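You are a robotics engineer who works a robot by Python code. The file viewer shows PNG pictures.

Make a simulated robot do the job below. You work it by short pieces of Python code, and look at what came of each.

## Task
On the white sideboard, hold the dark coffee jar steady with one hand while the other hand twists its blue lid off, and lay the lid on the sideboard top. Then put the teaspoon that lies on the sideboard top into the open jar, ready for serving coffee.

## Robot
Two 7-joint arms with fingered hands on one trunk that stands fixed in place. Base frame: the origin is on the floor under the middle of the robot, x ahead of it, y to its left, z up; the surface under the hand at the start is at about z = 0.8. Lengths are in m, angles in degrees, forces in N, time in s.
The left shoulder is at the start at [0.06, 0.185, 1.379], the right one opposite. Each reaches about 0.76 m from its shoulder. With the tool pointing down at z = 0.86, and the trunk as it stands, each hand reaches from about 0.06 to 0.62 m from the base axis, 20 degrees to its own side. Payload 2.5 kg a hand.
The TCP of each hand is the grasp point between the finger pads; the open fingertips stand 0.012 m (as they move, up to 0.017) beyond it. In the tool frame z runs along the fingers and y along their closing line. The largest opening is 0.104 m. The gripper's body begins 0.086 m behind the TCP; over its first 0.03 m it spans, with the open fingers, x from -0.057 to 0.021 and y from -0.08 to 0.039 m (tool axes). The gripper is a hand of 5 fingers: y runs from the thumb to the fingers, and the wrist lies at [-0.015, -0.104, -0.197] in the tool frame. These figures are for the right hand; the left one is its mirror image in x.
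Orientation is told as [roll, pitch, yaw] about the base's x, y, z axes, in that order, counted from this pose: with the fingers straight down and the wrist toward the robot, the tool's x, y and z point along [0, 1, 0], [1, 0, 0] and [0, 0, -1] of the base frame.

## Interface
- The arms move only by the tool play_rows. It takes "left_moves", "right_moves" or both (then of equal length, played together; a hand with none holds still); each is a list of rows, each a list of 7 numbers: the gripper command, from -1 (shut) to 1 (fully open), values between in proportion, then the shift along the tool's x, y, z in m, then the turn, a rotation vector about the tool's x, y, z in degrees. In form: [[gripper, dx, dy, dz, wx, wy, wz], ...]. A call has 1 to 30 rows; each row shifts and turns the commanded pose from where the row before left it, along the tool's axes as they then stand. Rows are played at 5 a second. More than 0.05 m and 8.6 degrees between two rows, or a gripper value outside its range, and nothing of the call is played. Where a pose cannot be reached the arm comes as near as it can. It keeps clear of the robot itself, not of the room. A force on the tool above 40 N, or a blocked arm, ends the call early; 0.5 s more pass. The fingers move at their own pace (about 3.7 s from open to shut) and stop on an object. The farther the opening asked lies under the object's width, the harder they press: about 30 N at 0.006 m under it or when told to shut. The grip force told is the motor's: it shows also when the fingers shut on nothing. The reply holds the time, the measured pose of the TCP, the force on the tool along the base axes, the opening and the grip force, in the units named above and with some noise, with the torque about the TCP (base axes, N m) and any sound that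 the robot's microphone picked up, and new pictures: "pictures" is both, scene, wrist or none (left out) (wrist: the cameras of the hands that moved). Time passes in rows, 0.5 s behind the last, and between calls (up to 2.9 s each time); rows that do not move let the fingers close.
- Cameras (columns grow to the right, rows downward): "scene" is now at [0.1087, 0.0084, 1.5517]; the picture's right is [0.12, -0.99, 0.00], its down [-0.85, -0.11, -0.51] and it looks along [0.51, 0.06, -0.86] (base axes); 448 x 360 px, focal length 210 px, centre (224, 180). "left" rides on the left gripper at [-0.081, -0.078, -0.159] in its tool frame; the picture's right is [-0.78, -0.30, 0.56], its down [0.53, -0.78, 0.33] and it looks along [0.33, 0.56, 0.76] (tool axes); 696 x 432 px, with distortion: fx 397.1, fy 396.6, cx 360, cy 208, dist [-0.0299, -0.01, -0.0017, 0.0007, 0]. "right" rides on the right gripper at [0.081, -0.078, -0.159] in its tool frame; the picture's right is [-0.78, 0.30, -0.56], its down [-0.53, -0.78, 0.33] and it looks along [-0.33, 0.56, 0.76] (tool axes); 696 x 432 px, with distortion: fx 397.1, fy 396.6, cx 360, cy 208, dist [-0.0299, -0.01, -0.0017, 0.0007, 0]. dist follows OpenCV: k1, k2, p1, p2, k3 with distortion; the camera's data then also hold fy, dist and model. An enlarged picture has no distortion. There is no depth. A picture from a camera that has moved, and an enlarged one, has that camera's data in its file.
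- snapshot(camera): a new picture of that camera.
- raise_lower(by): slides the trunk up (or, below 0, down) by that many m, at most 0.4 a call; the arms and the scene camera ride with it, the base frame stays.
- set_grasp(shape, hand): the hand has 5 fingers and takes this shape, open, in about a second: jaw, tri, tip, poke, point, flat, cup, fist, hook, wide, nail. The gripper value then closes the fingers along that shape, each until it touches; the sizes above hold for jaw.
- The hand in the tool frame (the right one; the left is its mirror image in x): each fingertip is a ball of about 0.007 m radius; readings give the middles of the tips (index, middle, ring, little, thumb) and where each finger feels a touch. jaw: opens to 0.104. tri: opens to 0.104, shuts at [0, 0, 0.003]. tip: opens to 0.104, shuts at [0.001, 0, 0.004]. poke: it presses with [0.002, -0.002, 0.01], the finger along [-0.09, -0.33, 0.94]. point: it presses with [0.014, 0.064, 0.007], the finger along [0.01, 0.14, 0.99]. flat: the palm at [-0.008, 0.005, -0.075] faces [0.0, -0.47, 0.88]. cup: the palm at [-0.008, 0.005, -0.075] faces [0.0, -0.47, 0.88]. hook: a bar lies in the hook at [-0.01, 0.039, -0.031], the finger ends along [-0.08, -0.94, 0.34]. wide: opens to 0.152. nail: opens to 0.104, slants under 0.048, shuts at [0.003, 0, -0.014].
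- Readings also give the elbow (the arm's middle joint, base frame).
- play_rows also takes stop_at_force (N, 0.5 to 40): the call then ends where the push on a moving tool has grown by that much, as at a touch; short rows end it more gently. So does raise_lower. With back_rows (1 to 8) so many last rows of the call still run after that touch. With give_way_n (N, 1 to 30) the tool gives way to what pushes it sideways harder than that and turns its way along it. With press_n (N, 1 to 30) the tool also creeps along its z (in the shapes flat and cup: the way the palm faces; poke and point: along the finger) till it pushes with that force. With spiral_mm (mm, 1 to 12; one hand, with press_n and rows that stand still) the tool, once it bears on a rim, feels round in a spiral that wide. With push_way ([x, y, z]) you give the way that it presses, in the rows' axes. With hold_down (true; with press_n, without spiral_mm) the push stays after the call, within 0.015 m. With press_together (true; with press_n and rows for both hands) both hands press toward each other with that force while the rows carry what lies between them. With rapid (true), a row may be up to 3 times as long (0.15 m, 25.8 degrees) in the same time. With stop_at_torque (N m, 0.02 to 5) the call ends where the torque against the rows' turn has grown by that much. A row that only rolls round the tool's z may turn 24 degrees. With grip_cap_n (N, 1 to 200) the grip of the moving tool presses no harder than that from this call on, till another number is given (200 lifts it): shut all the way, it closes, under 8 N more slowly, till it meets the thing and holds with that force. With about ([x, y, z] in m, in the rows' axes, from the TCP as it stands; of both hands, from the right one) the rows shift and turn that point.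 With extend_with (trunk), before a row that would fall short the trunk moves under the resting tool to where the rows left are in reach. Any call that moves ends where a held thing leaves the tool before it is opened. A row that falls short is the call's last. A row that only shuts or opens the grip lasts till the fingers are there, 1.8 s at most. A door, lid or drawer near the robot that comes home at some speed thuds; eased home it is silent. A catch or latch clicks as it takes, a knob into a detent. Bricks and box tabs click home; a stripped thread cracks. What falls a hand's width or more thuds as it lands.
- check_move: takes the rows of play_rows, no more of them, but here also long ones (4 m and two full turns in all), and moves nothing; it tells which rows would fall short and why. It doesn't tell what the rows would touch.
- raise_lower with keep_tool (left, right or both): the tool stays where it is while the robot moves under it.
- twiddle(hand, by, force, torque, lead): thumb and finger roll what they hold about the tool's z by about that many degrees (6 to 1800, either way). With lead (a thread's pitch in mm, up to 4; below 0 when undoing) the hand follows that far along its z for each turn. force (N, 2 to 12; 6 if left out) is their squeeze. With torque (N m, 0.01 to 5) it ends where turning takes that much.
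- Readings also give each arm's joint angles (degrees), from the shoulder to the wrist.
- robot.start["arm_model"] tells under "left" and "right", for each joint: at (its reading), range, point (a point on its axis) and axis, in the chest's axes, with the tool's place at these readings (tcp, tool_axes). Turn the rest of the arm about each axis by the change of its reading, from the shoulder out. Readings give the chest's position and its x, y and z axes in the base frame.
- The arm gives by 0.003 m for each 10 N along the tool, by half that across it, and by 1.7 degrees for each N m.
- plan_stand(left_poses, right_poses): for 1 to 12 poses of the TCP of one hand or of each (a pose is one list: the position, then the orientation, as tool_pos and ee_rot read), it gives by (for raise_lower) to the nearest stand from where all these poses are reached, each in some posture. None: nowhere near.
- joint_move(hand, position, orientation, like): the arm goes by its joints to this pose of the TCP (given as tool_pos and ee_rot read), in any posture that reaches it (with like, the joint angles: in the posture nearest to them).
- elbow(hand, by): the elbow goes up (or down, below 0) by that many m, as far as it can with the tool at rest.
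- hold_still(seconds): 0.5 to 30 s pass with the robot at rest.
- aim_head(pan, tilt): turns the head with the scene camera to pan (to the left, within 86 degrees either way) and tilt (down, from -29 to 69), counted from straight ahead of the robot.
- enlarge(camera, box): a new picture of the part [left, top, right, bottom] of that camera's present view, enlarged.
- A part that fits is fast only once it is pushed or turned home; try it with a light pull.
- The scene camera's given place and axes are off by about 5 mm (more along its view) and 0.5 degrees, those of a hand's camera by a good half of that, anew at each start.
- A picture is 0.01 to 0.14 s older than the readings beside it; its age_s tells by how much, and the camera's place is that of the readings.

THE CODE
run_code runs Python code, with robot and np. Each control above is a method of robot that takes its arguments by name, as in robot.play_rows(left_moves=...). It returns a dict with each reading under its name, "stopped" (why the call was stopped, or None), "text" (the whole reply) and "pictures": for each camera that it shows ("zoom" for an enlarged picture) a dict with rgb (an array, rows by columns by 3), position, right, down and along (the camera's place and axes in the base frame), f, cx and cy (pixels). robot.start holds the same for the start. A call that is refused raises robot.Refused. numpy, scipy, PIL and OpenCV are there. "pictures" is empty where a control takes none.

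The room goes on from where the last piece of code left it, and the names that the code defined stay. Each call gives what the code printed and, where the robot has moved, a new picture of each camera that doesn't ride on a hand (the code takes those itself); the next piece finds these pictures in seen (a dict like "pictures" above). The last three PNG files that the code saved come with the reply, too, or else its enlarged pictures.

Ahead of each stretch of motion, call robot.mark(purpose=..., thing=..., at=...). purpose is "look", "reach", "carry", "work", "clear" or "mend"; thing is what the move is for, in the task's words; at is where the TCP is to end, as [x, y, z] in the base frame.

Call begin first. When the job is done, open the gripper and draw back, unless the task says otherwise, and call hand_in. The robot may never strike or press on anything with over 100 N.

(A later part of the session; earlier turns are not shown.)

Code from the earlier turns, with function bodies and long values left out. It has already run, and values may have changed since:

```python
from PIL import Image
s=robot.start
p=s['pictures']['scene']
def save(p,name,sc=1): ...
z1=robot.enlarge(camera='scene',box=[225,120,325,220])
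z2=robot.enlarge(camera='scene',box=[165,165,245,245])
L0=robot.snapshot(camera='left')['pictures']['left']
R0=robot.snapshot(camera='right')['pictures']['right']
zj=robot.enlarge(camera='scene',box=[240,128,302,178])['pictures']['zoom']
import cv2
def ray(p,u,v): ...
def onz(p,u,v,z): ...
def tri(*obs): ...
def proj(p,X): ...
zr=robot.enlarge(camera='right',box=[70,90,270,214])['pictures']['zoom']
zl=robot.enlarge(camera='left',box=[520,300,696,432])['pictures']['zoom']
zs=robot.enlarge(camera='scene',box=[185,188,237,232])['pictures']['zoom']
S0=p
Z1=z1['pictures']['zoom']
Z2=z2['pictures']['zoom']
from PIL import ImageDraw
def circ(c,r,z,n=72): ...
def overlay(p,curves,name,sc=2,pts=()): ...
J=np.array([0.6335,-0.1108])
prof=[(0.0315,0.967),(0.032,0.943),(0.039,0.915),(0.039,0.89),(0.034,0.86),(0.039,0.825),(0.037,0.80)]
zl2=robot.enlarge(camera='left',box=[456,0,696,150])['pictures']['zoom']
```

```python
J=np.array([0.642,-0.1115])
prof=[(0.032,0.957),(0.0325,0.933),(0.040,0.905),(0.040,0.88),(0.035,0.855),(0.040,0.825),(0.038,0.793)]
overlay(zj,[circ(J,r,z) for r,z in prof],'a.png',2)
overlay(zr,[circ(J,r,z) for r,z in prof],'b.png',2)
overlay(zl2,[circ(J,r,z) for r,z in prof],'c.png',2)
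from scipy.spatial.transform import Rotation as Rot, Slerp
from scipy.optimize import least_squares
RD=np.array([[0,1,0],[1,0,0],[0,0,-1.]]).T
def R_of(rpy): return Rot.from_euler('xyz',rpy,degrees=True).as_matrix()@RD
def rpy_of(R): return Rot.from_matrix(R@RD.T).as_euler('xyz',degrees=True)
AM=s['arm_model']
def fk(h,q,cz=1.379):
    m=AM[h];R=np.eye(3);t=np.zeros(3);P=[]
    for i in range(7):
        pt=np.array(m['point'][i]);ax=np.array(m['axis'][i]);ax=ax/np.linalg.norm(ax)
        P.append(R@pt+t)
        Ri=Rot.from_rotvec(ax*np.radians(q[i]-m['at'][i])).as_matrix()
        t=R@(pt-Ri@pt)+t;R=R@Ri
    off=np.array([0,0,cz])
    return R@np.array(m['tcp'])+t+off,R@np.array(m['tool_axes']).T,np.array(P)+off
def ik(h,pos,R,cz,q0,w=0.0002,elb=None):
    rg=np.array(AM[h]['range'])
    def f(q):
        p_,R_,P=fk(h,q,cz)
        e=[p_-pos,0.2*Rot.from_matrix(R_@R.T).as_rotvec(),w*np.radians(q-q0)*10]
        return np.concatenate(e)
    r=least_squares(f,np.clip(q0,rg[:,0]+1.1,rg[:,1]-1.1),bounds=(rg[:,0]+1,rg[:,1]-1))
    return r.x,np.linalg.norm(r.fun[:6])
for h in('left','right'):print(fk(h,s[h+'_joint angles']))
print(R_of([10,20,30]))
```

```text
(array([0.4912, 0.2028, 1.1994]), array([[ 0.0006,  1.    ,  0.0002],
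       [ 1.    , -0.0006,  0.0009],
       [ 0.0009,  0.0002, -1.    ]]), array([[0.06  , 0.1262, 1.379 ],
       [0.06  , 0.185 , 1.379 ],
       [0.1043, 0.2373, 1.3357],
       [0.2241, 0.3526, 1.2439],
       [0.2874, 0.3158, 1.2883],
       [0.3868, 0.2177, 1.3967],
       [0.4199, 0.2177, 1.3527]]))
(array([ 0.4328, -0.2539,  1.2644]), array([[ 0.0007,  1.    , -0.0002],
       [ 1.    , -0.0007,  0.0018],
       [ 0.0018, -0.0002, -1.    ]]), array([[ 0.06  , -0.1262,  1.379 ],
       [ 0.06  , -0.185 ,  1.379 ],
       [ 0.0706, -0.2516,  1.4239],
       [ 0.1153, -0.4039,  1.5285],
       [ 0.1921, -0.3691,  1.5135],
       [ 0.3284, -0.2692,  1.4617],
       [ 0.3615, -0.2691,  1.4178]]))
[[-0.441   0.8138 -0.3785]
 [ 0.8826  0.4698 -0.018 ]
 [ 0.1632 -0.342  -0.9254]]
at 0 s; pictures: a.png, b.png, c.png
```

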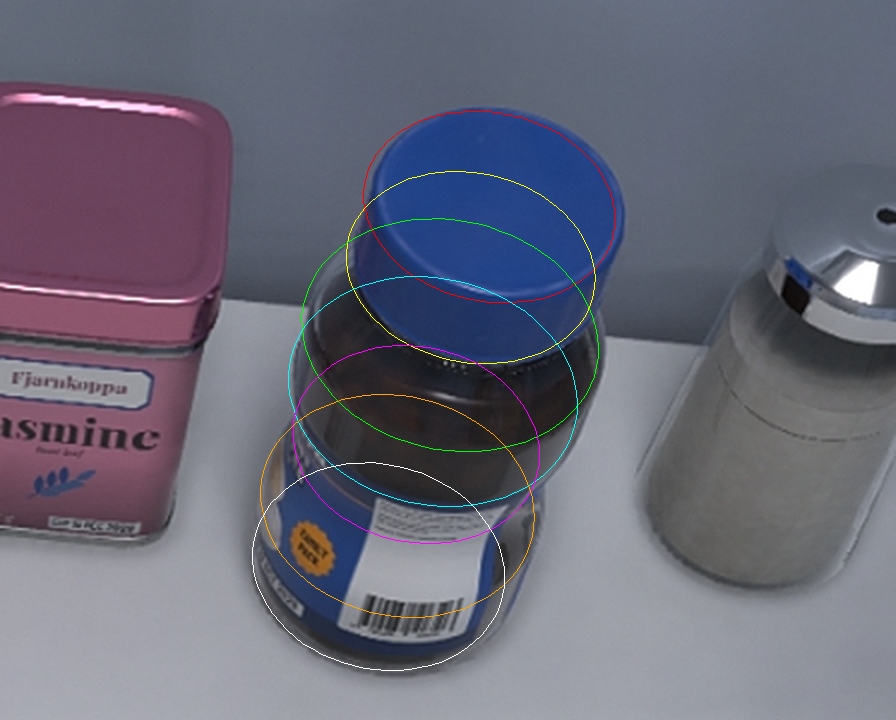

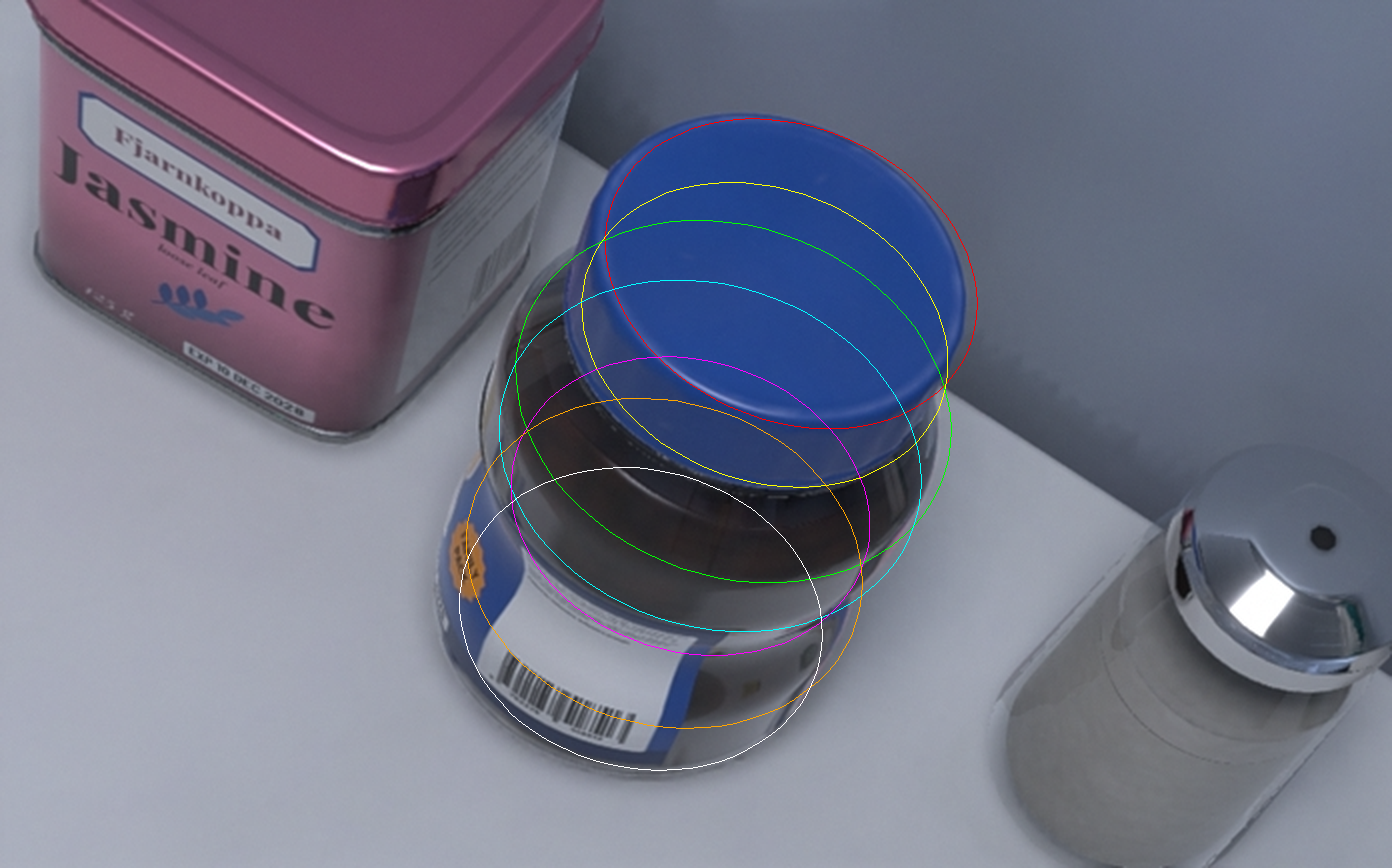

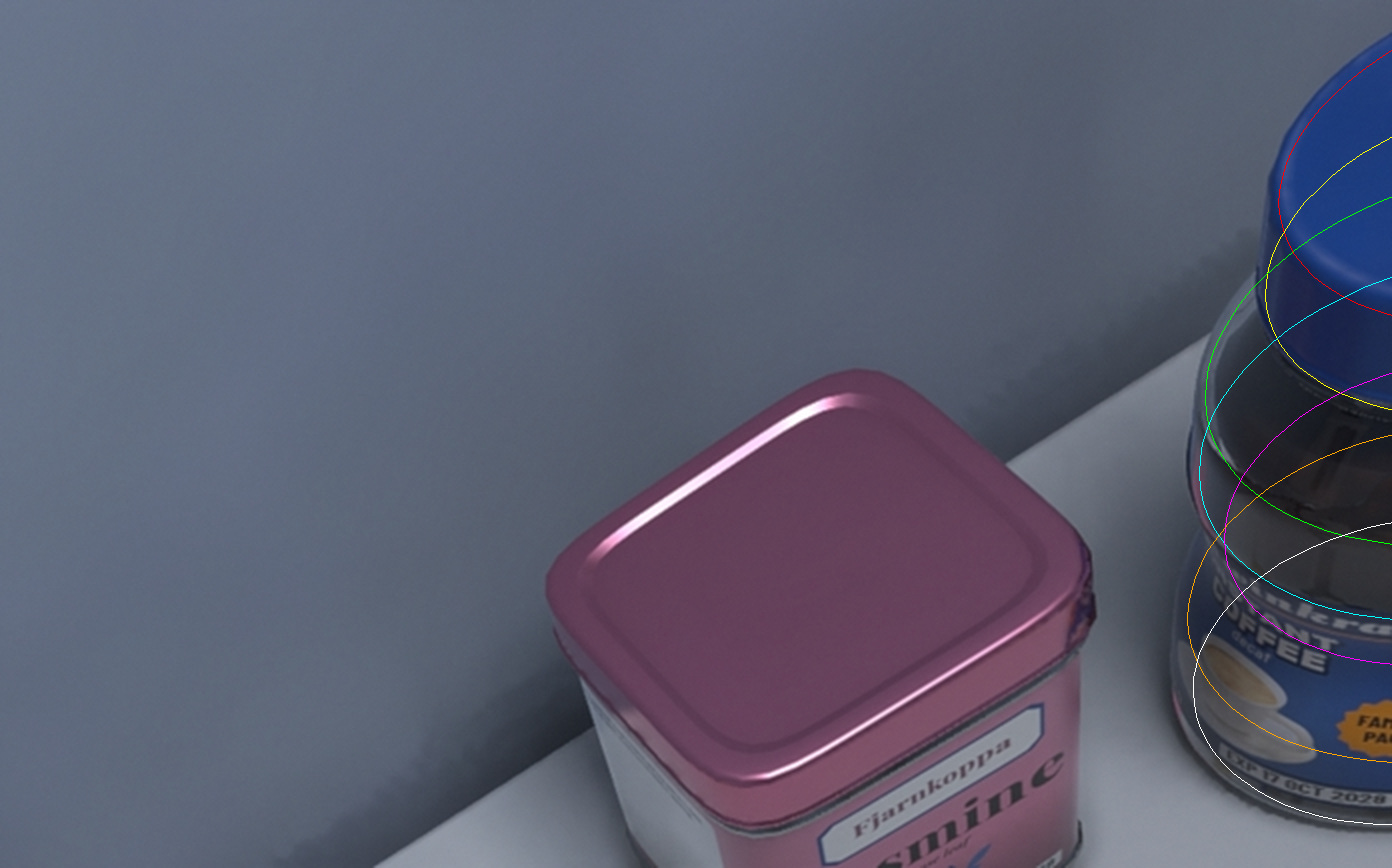

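```python
J=np.array([0.641,-0.1095]);ZT=0.792
for e in (2,5,10,15,20,25,30,40):
    _,_,P=fk('left',[0,0,0,e,0,0,0]);print(e,round(np.linalg.norm(P[5]-P[1]),4),end='; ')
print()
def seg(a,b,r0,r1,n=4):
    return [np.r_[np.array(a)+(np.array(b)-np.array(a))*t,r0+(r1-r0)*t] for t in np.linspace(0,1,n)]
def hand_sph(h,w=0.104):
    d=(0.104-w)/2;S=[]
    for x,zt in((0.006,0.003),(-0.011,0.004),(-0.028,0),(-0.045,-0.019)):
        m=[x*1.1+0.003,0.025,-0.08];pi=[x*1.05+.001,0.058-d*.5,-0.05+min(zt,0)*.4];di=[x,0.065-d*.8,-0.022+min(zt,0)*.7];t=[x,0.059-d,zt]
        S+=seg(m,pi,.012,.01)+seg(pi,di,.01,.009,3)+seg(di,t,.009,.007,3)
        S+=seg(m,[x*.6-.005,-0.035,-0.115],.014,.018)
    S+=seg([0,-0.03,-0.1],[0,-0.05+d*.4,-0.06],.02,.014)+seg([0,-0.05+d*.4,-0.06],[0,-0.058+d*.75,-0.025],.012,.01)+seg([0,-0.058+d*.75,-0.025],[0,-0.06+d,0.002],.01,.007,3)
    S+=seg([-0.015,-0.058,-0.136],[-0.015,-0.104,-0.197],.036,.04)
    S+=seg([0.02,-0.07,-0.155],[0.083,-0.083,-0.166],.012,.012)+[np.array([0.084,-0.084,-0.167,.028])]
    S=np.array(S)
    if h=='left':S[:,0]*=-1
    return S
def world_sph(h,pos,R,w=0.104):
    S=hand_sph(h,w);return np.c_[S[:,:3]@R.T+pos,S[:,3]]
def arm_sph(h,q,cz):
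    _,R,P=fk(h,q,cz)
    a=(P[5]-P[4]);a/=np.linalg.norm(a);b=P[6]-P[5];b/=np.linalg.norm(b)
    q2=np.array(q,float);q2[5]+=1;ax=Rot.from_matrix(fk(h,q2,cz)[1]@R.T).as_rotvec();ax/=np.linalg.norm(ax)
    return np.array(seg(P[3],P[5],.05,.04,7)+seg(P[5]-ax*.03,P[5]+ax*.03,.036,.036,3)+seg(P[1],P[3],.055,.05,6))
def drawsph(p,S,name,sc=3):
    im=Image.fromarray(np.asarray(p['rgb']).astype(np.uint8));im=im.resize((im.width*sc,im.height*sc),Image.LANCZOS);d=ImageDraw.Draw(im)
    for x in S:
        z=(x[:3]-p['position'])@p['along']
        if z<0.07:continue
        u,v=proj(p,x[:3])[0]*sc;r=x[3]*p['f']/z*sc;d.ellipse([u-r,v-r,u+r,v+r],outline='red')
    im.save(name)
SS=np.vstack([world_sph(h,np.array(s[h+'_tool_pos']),R_of(s[h+'_ee_rot'])) for h in('left','right')]+[arm_sph('left',s['left_joint angles'],1.379)])
drawsph(S0,SS,'a.png');drawsph(R0,SS[len(hand_sph('left')):2*len(hand_sph('left'))],'b.png',2)
```

```text
2 0.5307; 5 0.5313; 10 0.5315; 15 0.5307; 20 0.529; 25 0.5262; 30 0.5223; 40 0.5118;
at 0 s; pictures: a.png, b.png
```

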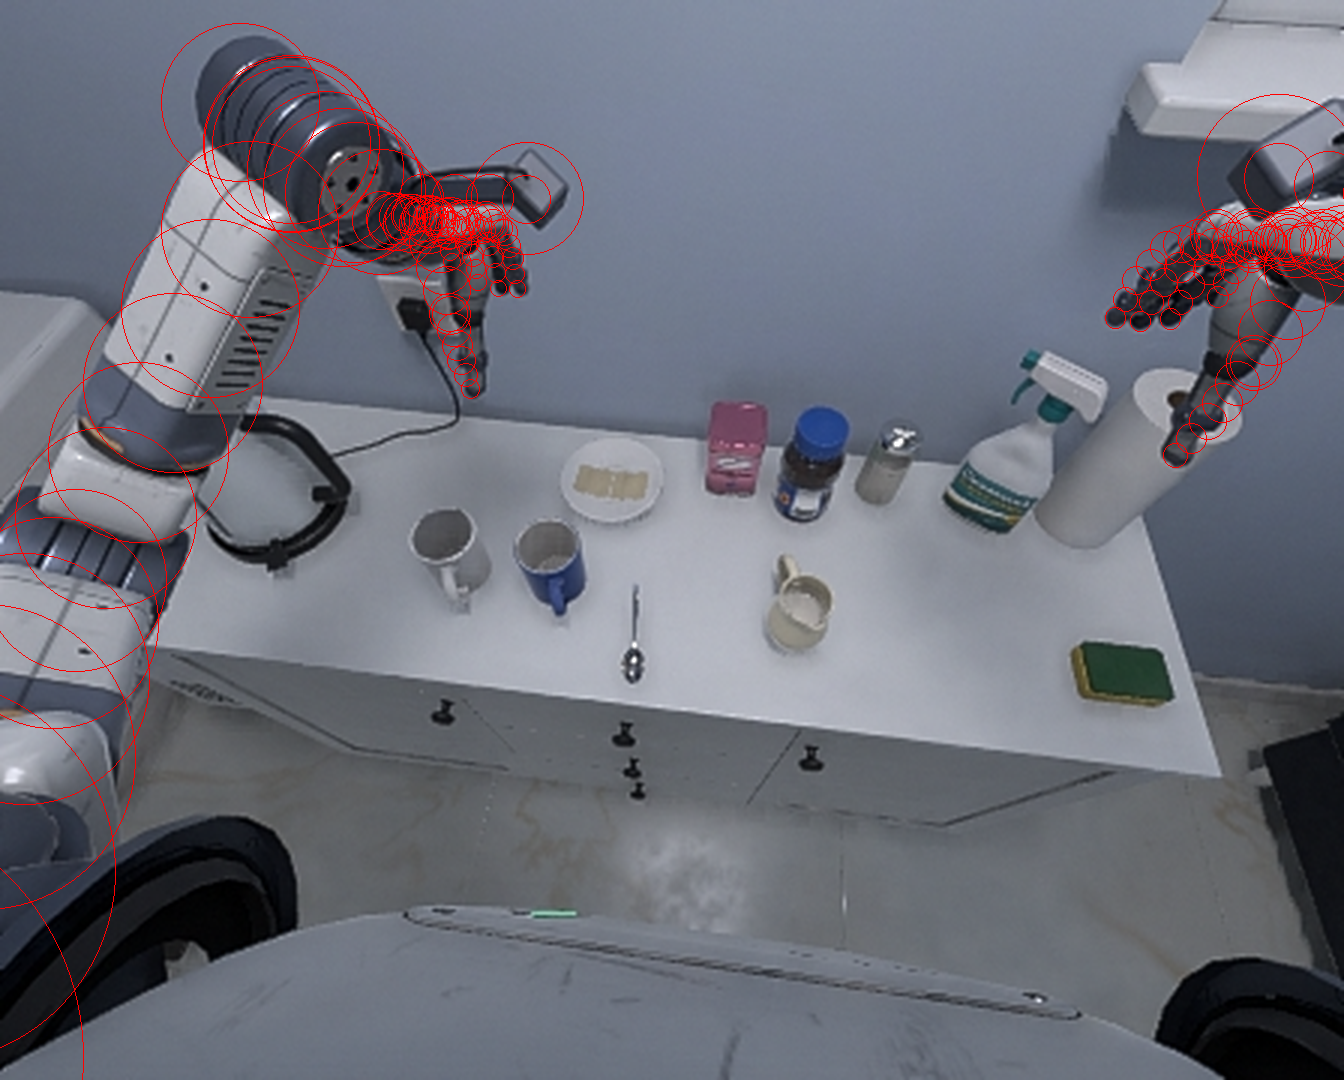

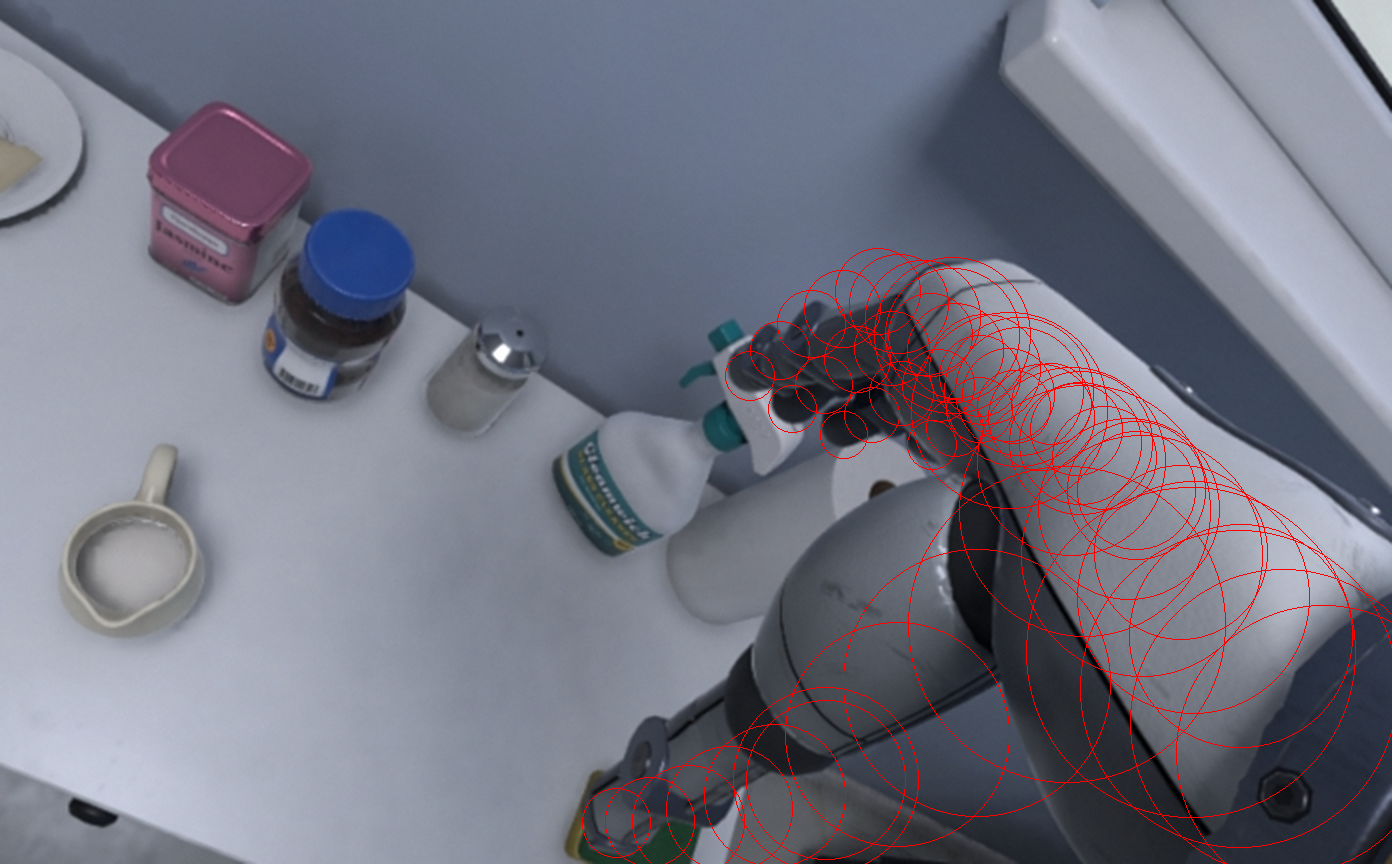

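```python
def hand_sph(h,w=0.104):
    d=(0.104-w)/2;S=[]
    for x,zt in((0.006,0.003),(-0.011,0.004),(-0.028,0),(-0.045,-0.019)):
        m=[x*1.1+0.003,0.025,-0.076];pi=[x*1.05+.001,0.056-d*.5,-0.042+min(zt,0)*.5];di=[x,0.064-d*.8,-0.018+min(zt,0)*.8];t=[x,0.059-d,zt]
        S+=seg(m,pi,.013,.01)+seg(pi,di,.01,.009,3)+seg(di,t,.009,.007,3)
        S+=seg(m,[x*.85-.002,-0.035,-0.115],.015,.02)
    S+=seg([0.003,-0.02,-0.08],[0.002,-0.04+d*.4,-0.045],.015,.011)+seg([0.002,-0.04+d*.4,-0.045],[0,-0.055+d*.75,-0.02],.011,.01)+seg([0,-0.055+d*.75,-0.02],[0,-0.06+d,0.002],.01,.007,3)
    S+=seg([-0.015,-0.058,-0.136],[-0.015,-0.104,-0.197],.036,.036)
    S+=seg([0.02,-0.07,-0.155],[0.083,-0.083,-0.166],.012,.012)+[np.array([0.084,-0.084,-0.167,.024])]
    S=np.array(S)
    if h=='left':S[:,0]*=-1
    return S
def d_cyl(S,c,r,z1):
    a=np.hypot(S[:,0]-c[0],S[:,1]-c[1])-r;b=S[:,2]-z1
    return np.where((a>0)&(b>0),np.hypot(a,b),np.maximum(a,b))-S[:,3]
def d_box(S,lo,hi):
    q=np.maximum(np.array(lo)-S[:,:3],S[:,:3]-np.array(hi))
    return np.linalg.norm(np.maximum(q,0),axis=1)+np.minimum(q.max(1),0)-S[:,3]
OB={'shaker':lambda S:d_cyl(S,(0.677,-0.220),0.03,0.93),
 'tin':lambda S:d_box(S,(0.638,-0.046,0.79),(0.712,0.03,0.913)),
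 'jug':lambda S:np.minimum.reduce([d_cyl(S,(0.438,-0.108),0.04,0.86),d_cyl(S,(0.438,-0.108),0.034,0.895),d_cyl(S,(0.408,-0.118),0.008,0.897),d_cyl(S,(0.495,-0.084),0.012,0.88),d_cyl(S,(0.478,-0.091),0.012,0.885)]),
 'spray':lambda S:d_box(S,(0.615,-0.45,0.79),(0.72,-0.32,1.06)),
 'towel':lambda S:d_cyl(S,(0.66,-0.52),0.06,1.05),
 'mug':lambda S:np.minimum(d_cyl(S,(0.471,0.208),0.042,0.889),d_cyl(S,(0.415,0.185),0.02,0.88)),
 'mug2':lambda S:d_cyl(S,(0.472,0.338),0.045,0.889),
 'plate':lambda S:d_cyl(S,(0.638,0.162),0.076,0.812),
 'wall':lambda S:0.742-S[:,0]-S[:,3],
 'top':lambda S:d_box(S,(0.32,-0.6,0),(0.74,0.75,ZT))}
def clear(S): return {k:round(float(f(S).min()),3) for k,f in OB.items()}
def side_R(h,th,ph):
    th,ph=np.radians([th,ph]);z=np.array([np.cos(th)*np.cos(ph),np.sin(th)*np.cos(ph),-np.sin(ph)])
    y=np.array([np.sin(th),-np.cos(th),0])*(1 if h=='right' else -1)
    return np.stack([np.cross(y,z),y,z],1)
overlay(R0,[circ((0.677,-0.220),0.03,ZT),circ((0.677,-0.220),0.026,.91),circ((0.438,-0.108),0.04,0.825),circ((0.438,-0.108),0.034,0.89)],'a.png',2)
overlay(Z1,[circ((0.677,-0.220),0.03,ZT),circ((0.677,-0.220),0.026,.91),circ((0.438,-0.108),0.04,0.825),circ((0.438,-0.108),0.034,0.89)],'b.png',3)
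for JJ in (J,np.array([0.603,-0.09])):
  print(JJ)
  for th in (30,40,50,60,70,80):
    for ph in (10,20,30):
        R=side_R('right',th,ph);pos=np.r_[JJ,0.87]+0.004*R[:,2]
        c=clear(world_sph('right',pos,R,0.1));print(th,ph,{k:v for k,v in c.items() if v<0.04})
```

```text
[ 0.641  -0.1095]
30 10 {'shaker': 0.013, 'tin': 0.016, 'jug': -0.046, 'top': 0.029}
30 20 {'shaker': 0.012, 'tin': 0.017, 'jug': -0.022, 'top': 0.034}
30 30 {'shaker': 0.012, 'tin': 0.017, 'jug': 0.004}
40 10 {'shaker': 0.007, 'tin': 0.026, 'jug': -0.023, 'top': 0.029}
40 20 {'shaker': 0.006, 'tin': 0.027, 'jug': -0.013, 'top': 0.034}
40 30 {'shaker': 0.007, 'tin': 0.027, 'jug': 0.01}
50 10 {'shaker': 0.003, 'tin': 0.036, 'jug': 0.01, 'top': 0.029}
50 20 {'shaker': 0.002, 'tin': 0.037, 'jug': 0.012, 'top': 0.034}
50 30 {'shaker': -0.0, 'tin': 0.037, 'jug': 0.026}
60 10 {'shaker': -0.001, 'top': 0.029}
60 20 {'shaker': -0.004, 'top': 0.034}
60 30 {'shaker': -0.006}
70 10 {'shaker': -0.002, 'wall': 0.038, 'top': 0.029}
70 20 {'shaker': -0.006, 'wall': 0.037, 'top': 0.034}
70 30 {'shaker': -0.008, 'wall': 0.036}
80 10 {'shaker': -0.007, 'wall': 0.033, 'top': 0.029}
80 20 {'shaker': -0.01, 'wall': 0.032, 'top': 0.034}
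80 30 {'shaker': -0.011, 'wall': 0.032}
[ 0.603 -0.09 ]
30 10 {'jug': -0.049, 'top': 0.029}
30 20 {'jug': -0.03, 'top': 0.034}
30 30 {'jug': -0.008}
40 10 {'jug': -0.046, 'top': 0.029}
40 20 {'jug': -0.03, 'top': 0.034}
40 30 {'jug': -0.008}
50 10 {'jug': -0.017, 'top': 0.029}
50 20 {'shaker': 0.039, 'jug': -0.015, 'top': 0.034}
50 30 {'shaker': 0.039, 'jug': 0.0}
60 10 {'shaker': 0.037, 'jug': 0.011, 'top': 0.029}
60 20 {'shaker': 0.035, 'jug': 0.011, 'top': 0.034}
60 30 {'shaker': 0.033, 'jug': 0.017}
70 10 {'shaker': 0.032, 'jug': 0.03, 'top': 0.029}
70 20 {'shaker': 0.029, 'jug': 0.031, 'top': 0.034}
70 30 {'shaker': 0.027, 'jug': 0.031}
80 10 {'shaker': 0.032, 'tin': 0.039, 'jug': 0.032, 'top': 0.029}
80 20 {'shaker': 0.028, 'tin': 0.038, 'jug': 0.032, 'top': 0.034}
80 30 {'shaker': 0.025, 'tin': 0.038, 'jug': 0.032}
at 0 s; pictures: a.png, b.png
```

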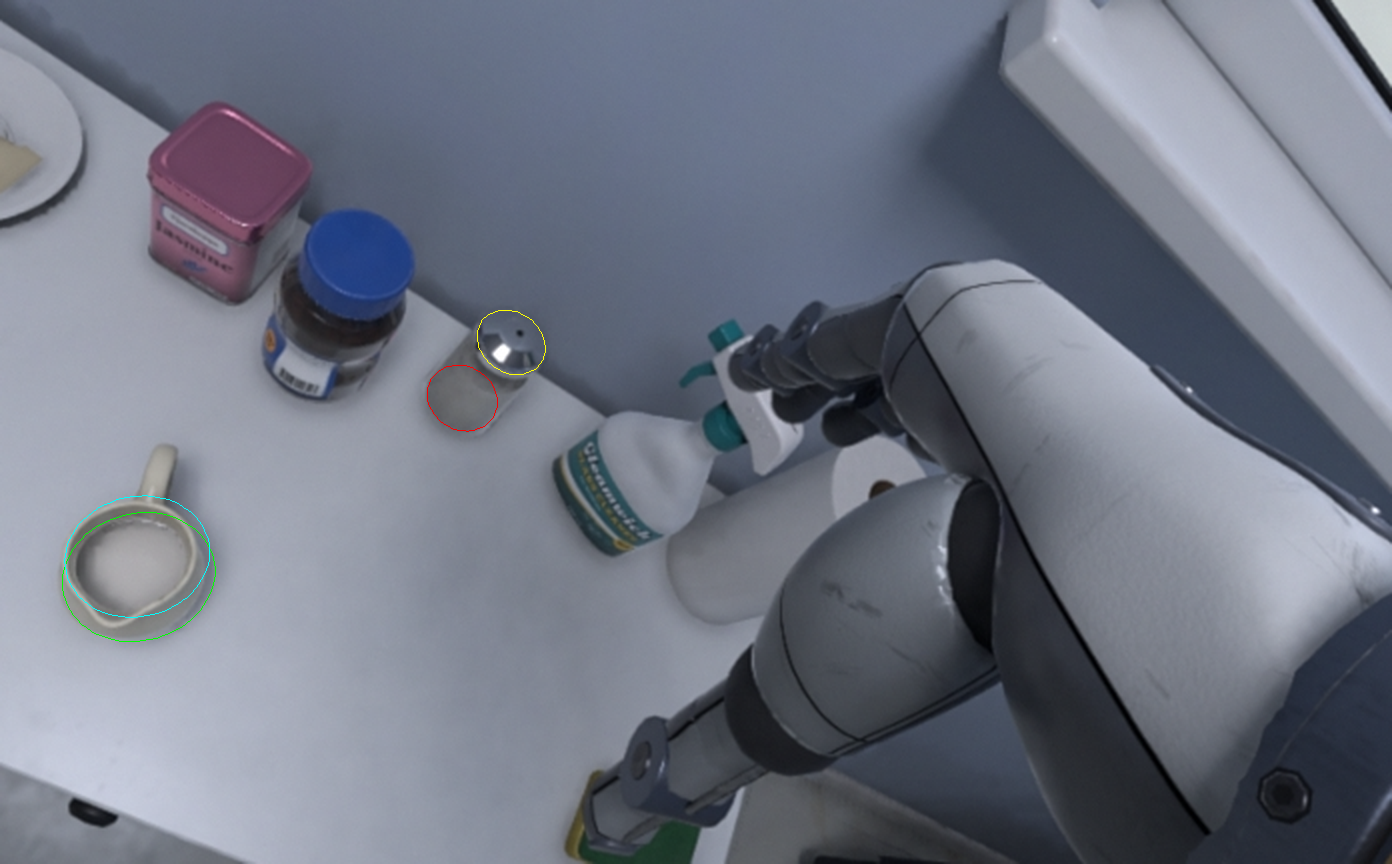

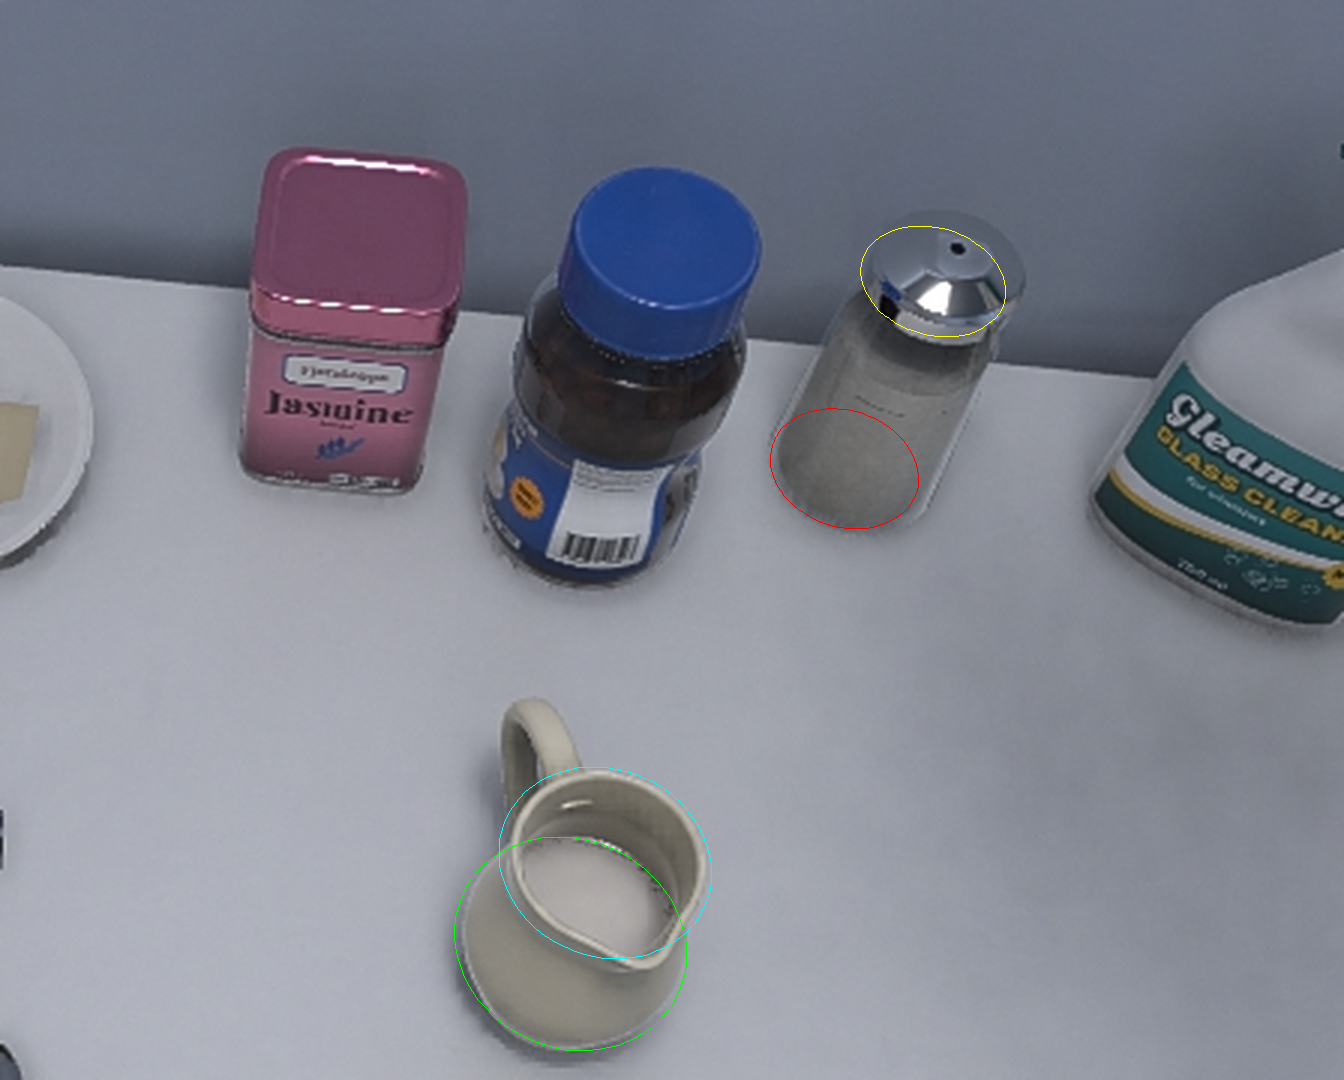

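```python
from scipy.interpolate import PchipInterpolator
from scipy.spatial.transform import RotationSpline
def Rz(a):return Rot.from_euler('z',a,degrees=True).as_matrix()
def rows_from(poses,g):
    g=np.broadcast_to(g,len(poses)-1);out=[]
    for i in range(1,len(poses)):
        (p0,Ra),(p1,Rb)=poses[i-1],poses[i]
        out.append([float(g[i-1])]+(Ra.T@(p1-p0)).tolist()+Rot.from_matrix(Ra.T@Rb).as_rotvec(degrees=True).tolist())
    return out
def path(wps,n=None,v=0.03,w=6.5,ease=0.6):
    P=np.array([x[0] for x in wps],float);Rs=Rot.from_matrix(np.array([x[1] for x in wps]))
    dt=[max(np.linalg.norm(P[i+1]-P[i])/v,np.degrees((Rs[i].inv()*Rs[i+1]).magnitude())/w,1e-3) for i in range(len(P)-1)]
    T=np.r_[0,np.cumsum(dt)];fp=PchipInterpolator(T,P);fr=Slerp(T,Rs)
    if n is None:n=max(1,int(np.ceil(T[-1]*(1+ease*.5))))
    u=np.linspace(0,1,n+1);u=(1-ease)*u+ease*(3*u**2-2*u**3);u=np.clip(u*T[-1],0,T[-1])
    return [(fp(t),fr(t).as_matrix()) for t in u]
def pose(r,h):return np.array(r[h+'_tool_pos'],float),R_of(r[h+'_ee_rot'])
TILT=Rot.from_euler('y',-10,degrees=True).as_matrix()@Rot.from_euler('x',-5,degrees=True).as_matrix()
wo=RD@TILT@np.array([0.015,-0.104,-0.197]);print('wrist off',wo,np.hypot(*wo[:2]),np.degrees(np.arctan2(wo[1],wo[0])))
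print([RD@TILT@np.array(t) for t in ([-.006,.0395,.004],[.011,.038,.005],[.028,.028,.001],[0,-.0395,.003])])
def lidR(yaw):return Rz(yaw)@RD@TILT
J2=np.array([0.603,-0.090]);dz=np.array([0,0,0.235])
pl=pose(s,'left');pr=pose(s,'right')
wl=[pl,(np.r_[J,0.995]+dz,lidR(-5)),(np.r_[J,0.95]+dz,lidR(-5)),(np.r_[J2,0.95]+dz,lidR(-30)),(np.r_[J2,0.95]+dz,lidR(40)),(np.r_[J2,0.95]+dz,lidR(-50))]
print(robot.check_move(left_moves=rows_from(wl,1))['text'])
RH=side_R('right',72,12)
wr=[pr,(np.r_[0.55,-0.19,0.88]+dz,RH),(np.r_[J2,0.865]+dz,RH)]
print(robot.check_move(right_moves=rows_from(wr,1))['text'])
print(robot.check_move(left_moves=rows_from(wl,1),right_moves=rows_from([wr[0],wr[1],wr[1],wr[2],wr[2],wr[2]],1))['text'])
pp=lambda x:(x[0]-dz).tolist()+rpy_of(x[1]).tolist()
print(robot.plan_stand(left_poses=[pp(x) for x in wl[1:]],right_poses=[pp(wr[2])]*5)['text'])
```

```text
wrist off [-0.1208  0.0473  0.1817] 0.12969743224973068 158.62226574396522
[array([ 0.0397, -0.006 ,  0.0005]), array([ 0.0383,  0.0105, -0.0036]), array([ 0.028 ,  0.0278, -0.0034]), array([-0.0391, -0.0011, -0.0063])]
every row is in reach
left fingertips at the last pose, as now bent (base frame): [[0.638, -0.137, 1.188], [0.651, -0.128, 1.184], [0.665, -0.117, 1.185], [0.676, -0.102, 1.201], [0.566, -0.045, 1.177]]
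right hand would fall short: row 1, 2 (row 1: joint 1 at its end (1 is at the shoulder); short by 0.077 m and 31.0 degrees; another posture of the arm reaches the last pose; with extend_with the robot looks for a place from which the rows are in reach)
right fingertips at the last pose, as now bent (base frame): [[0.659, -0.103, 1.107], [0.659, -0.105, 1.09], [0.657, -0.112, 1.074], [0.649, -0.132, 1.064], [0.547, -0.069, 1.101]]
right hand would fall short: row 1, 2, 3, 4, 5 (row 1: joint 1 at its end (1 is at the shoulder); short by 0.077 m and 31.0 degrees; another posture of the arm reaches the last pose; with extend_with the robot looks for a place from which the rows are in reach)
left fingertips at the last pose, as now bent (base frame): [[0.638, -0.137, 1.188], [0.651, -0.128, 1.184], [0.665, -0.117, 1.185], [0.676, -0.102, 1.201], [0.566, -0.045, 1.177]]
right fingertips at the last pose, as now bent (base frame): [[0.659, -0.103, 1.107], [0.659, -0.105, 1.09], [0.657, -0.112, 1.074], [0.649, -0.132, 1.064], [0.547, -0.069, 1.101]]
by: None
at 0 s; pictures: scene
```

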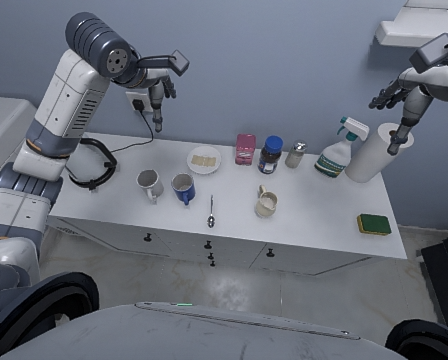

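```python
cz=1.379-0.235
rng=np.random.default_rng(0)
def sols(h,pos,R,cz,n=30):
    rg=np.array(AM[h]['range']);out=[]
    for i in range(n):
        q0=rng.uniform(rg[:,0],rg[:,1]);q,e=ik(h,pos,R,cz,q0,w=0.00002)
        if e<0.001:out.append(q)
    return out
pre=np.array([0.555,-0.175,0.885])
for q in sorted(sols('right',np.r_[J2,0.865],RH,cz),key=lambda q:q[0]):
    P=fk('right',q,cz)[2];c=clear(arm_sph('right',q,cz))
    print(q.round(0),P[3].round(3),{k:v for k,v in c.items() if v<0.08})
print(robot.plan_stand(right_poses=[pp(wr[2])])['text'])
for x in wl[1:]:print(robot.plan_stand(left_poses=[pp(x)])['text'])
```

```text
[ 24.  -1.  15.  68.  69. -49.   3.] [ 0.189 -0.186  0.906] {'jug': 0.056, 'top': 0.034}
[ 27.  -7.  26.  68.  61. -55.  -1.] [ 0.198 -0.158  0.912] {'jug': 0.051, 'top': 0.034}
[ 36. -18.  49.  68.  45. -67. -11.] [ 0.222 -0.114  0.939] {'jug': 0.039, 'top': 0.034}
[ 36.  35. -51.  68. -21.  12. 152.] [ 0.207 -0.326  0.965] {'jug': 0.054, 'top': 0.036}
[ 37.  35. -52.  68. 162. -12. -31.] [ 0.208 -0.327  0.967] {'jug': 0.053, 'top': 0.036}
[ 40.  37. -60.  68.   5.  12. 132.] [ 0.214 -0.334  0.978] {'jug': 0.047, 'top': 0.041}
[  43.   38.  -64.   68. -163.  -12.  -58.] [ 0.218 -0.337  0.985] {'jug': 0.044, 'top': 0.045}
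[ 47.  39. -72.  68.  38.  14. 107.] [ 0.226 -0.341  0.998] {'jug': 0.042, 'top': 0.051}
[  56.   40.  -88.   68. -117.  -19.  -89.] [ 0.241 -0.345  1.021] {'jug': 0.042, 'top': 0.059}
[  57.   40.  -90.   68. -115.  -20.  -90.] [ 0.243 -0.345  1.024] {'jug': 0.042, 'top': 0.059}
[ 59.  40. -94.  68.  69.  21.  88.] [ 0.246 -0.345  1.029] {'jug': 0.042, 'top': 0.059}
[  59.   40.  -95.   68. -110.  -22.  -92.] [ 0.247 -0.345  1.031] {'jug': 0.042, 'top': 0.059}
[  64.   40. -104.   68.   78.   26.   85.] [ 0.256 -0.343  1.044] {'jug': 0.042, 'top': 0.059}
[  70.   38. -115.   68.  -93.  -31.  -96.] [ 0.267 -0.338  1.059] {'jug': 0.042, 'top': 0.059}
[  83.   29. -145.   68.  107.   46.   87.] [ 0.299 -0.304  1.1  ] {'jug': 0.042, 'top': 0.059}
[ 84. -12. 146.  68. -21. -78. -61.] [ 0.323 -0.141  1.099] {'jug': 0.044, 'top': 0.046}
by: -0.4
by: None
by: None
by: -0.2
by: None
by: None
at 0 s; pictures: scene
```

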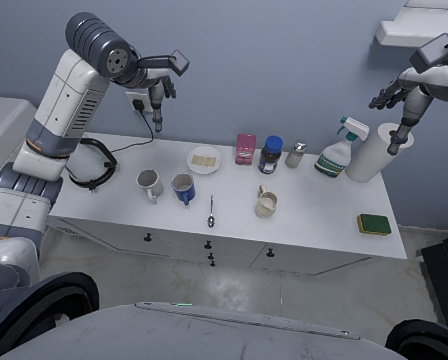

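```python
pre=np.array([0.553,-0.183,0.905])
qh,e=ik('right',np.r_[J2,0.865],RH,cz,np.array([22,12,-10,68,85,-38,8.]));print(qh.round(0),e,fk('right',qh,cz)[2][3],clear(arm_sph('right',qh,cz)))
qp,e=ik('right',pre,RH,cz,qh);print(qp.round(0),e,fk('right',qp,cz)[2][3],clear(arm_sph('right',qp,cz)))
print(clear(world_sph('right',pre,RH)), d_cyl(world_sph('right',pre,RH),J,0.042,0.96).min())
q0=np.array(s['right_joint angles'])
for t in np.linspace(0,1,8):
    q=q0+(qp-q0)*t;p_,R_,P=fk('right',q,1.379);c=clear(np.vstack([world_sph('right',p_,R_),arm_sph('right',q,1.379)]))
    print(p_,rpy_of(R_).round(0),{k:v for k,v in c.items() if v<0.15})
print(rpy_of(RH))
```

```text
[ 23.  13.  -6.  68.  87. -35.   7.] 3.5077657299427216e-06 [ 0.183  -0.2421  0.9096] {'shaker': 0.165, 'tin': 0.236, 'jug': 0.061, 'spray': 0.148, 'towel': 0.248, 'mug': 0.367, 'mug2': 0.494, 'plate': 0.343, 'wall': 0.259, 'top': 0.035}
[ 13.  26.   3.  83.  91. -44.  15.] 1.5682921574544047e-05 [ 0.1352 -0.3036  0.9125] {'shaker': 0.237, 'tin': 0.34, 'jug': 0.163, 'spray': 0.182, 'towel': 0.218, 'mug': 0.461, 'mug2': 0.591, 'plate': 0.455, 'wall': 0.309, 'top': 0.076}
{'shaker': 0.029, 'tin': 0.147, 'jug': 0.04, 'spray': 0.058, 'towel': 0.197, 'mug': 0.323, 'mug2': 0.449, 'plate': 0.286, 'wall': 0.124, 'top': 0.066} 0.04393533576568802
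[ 0.4328 -0.2539  1.2644] [ 0.  0. -0.] {}
[ 0.454  -0.2814  1.2741] [11. -4. -5.] {}
[ 0.4703 -0.3067  1.2698] [ 23.  -7. -10.] {}
[ 0.4846 -0.3223  1.2516] [ 35.  -8. -15.] {}
[ 0.4994 -0.3217  1.2228] [ 46.  -7. -18.] {}
[ 0.5164 -0.2996  1.1892] [ 57.  -5. -20.] {'spray': 0.113}
[ 0.5351 -0.2532  1.1589] [ 68.  -2. -20.] {'spray': 0.07, 'wall': 0.143}
[ 0.553 -0.183  1.14 ] [ 78.  -0. -18.] {'spray': 0.072, 'wall': 0.124}
[ 78.   0. -18.]
at 0 s; pictures: none, as the robot has not moved
```

```python
def show(r,hs=('left','right')):
    print('t',r['time_s'],'stopped',r['stopped'],'chest',r['chest position'])
    for h in hs:print(h,r[h+'_tool_pos'],r[h+'_ee_rot'],'F',r[h+'_force'],'T',r[h+'_wrist_torque'],'w',r[h+'_grip_width'],'gf',r[h+'_finger_force'],'\n   q',r[h+'_joint angles'],'elb',r[h+'_elbow'])
    known=('time_s','left_tool','left_ee','left_force:','left_wrist','left_grip','left_finger_force','left_shape','left_fingertips','left_joint','left_elbow','trunk travel','chest','head pan')
    known+=tuple(k.replace('left','right') for k in known)
    for l in r['text'].split('\n'):
        if not l.startswith(known):print('  >',l)
robot.mark(purpose='reach',thing='coffee jar',at=pre.tolist())
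r=robot.joint_move(hand='right',position=(pre+dz).tolist(),orientation=rpy_of(RH).tolist(),like=qp.tolist())
show(r)
CT=np.array([0.004,0,0.003])
def lidpose(c,z,yaw):
    R=lidR(yaw);return np.r_[c[:2],z]-R@CT,R
tgt=lidpose(J,0.988+0.235,-5)
robot.mark(purpose='reach',thing='blue lid',at=(tgt[0]-dz).tolist())
r=robot.play_rows(left_moves=rows_from(path([pose(r,'left'),tgt],v=0.035),0.72),pictures='none')
show(r)
L1=robot.snapshot(camera='left')['pictures']['left'];R1=robot.snapshot(camera='right')['pictures']['right']
overlay(L1,[circ(J,r_,z) for r_,z in prof],'a.png',2);save(R1,'b.png',2)
```

```text
t 3.8 stopped None chest [0.0003, 0.0001, 1.3793]
left [0.4899, 0.2021, 1.2008] [0.1, 0.0, -0.1] F [-0.8, -1.1, -0.3] T [0.0, 0.0, 0.0] w 0.1037 gf 0.0 
   q [45.7, 40.1, -26.1, 112.2, 40.2, -98.7, 34.1] elb [0.2248, 0.353, 1.243]
right [0.5534, -0.1835, 1.1397] [78.0, 0.2, -17.9] F [0.1, -0.3, -0.3] T [0.01, 0.03, 0.02] w 0.1039 gf 0.0 
   q [13.4, 25.4, 3.2, 82.8, 91.0, -44.2, 15.4] elb [0.1372, -0.299, 1.1474]
t 7.1 stopped None chest [0.0003, 0.0002, 1.3787]
left [0.6421, -0.1138, 1.2267] [-10.0, -4.7, -3.9] F [-0.1, -0.9, 1.5] T [0.01, 0.01, -0.01] w 0.0893 gf 0.0 
   q [85.9, -16.2, -58.3, 27.0, 40.7, -61.5, 41.1] elb [0.3153, 0.094, 1.3729]
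right [0.5534, -0.1835, 1.1398] [77.9, 0.2, -17.9] F [0.6, -0.3, -0.6] T [0.02, -0.04, 0.0] w 0.1039 gf 0.0 
   q [13.4, 25.5, 3.2, 82.9, 90.9, -44.1, 15.6] elb [0.1376, -0.3002, 1.1468]
  > left joints allow a turn about the tool's z of: [30.0, -10.0]
at 7 s; pictures: scene, a.png, b.png
```

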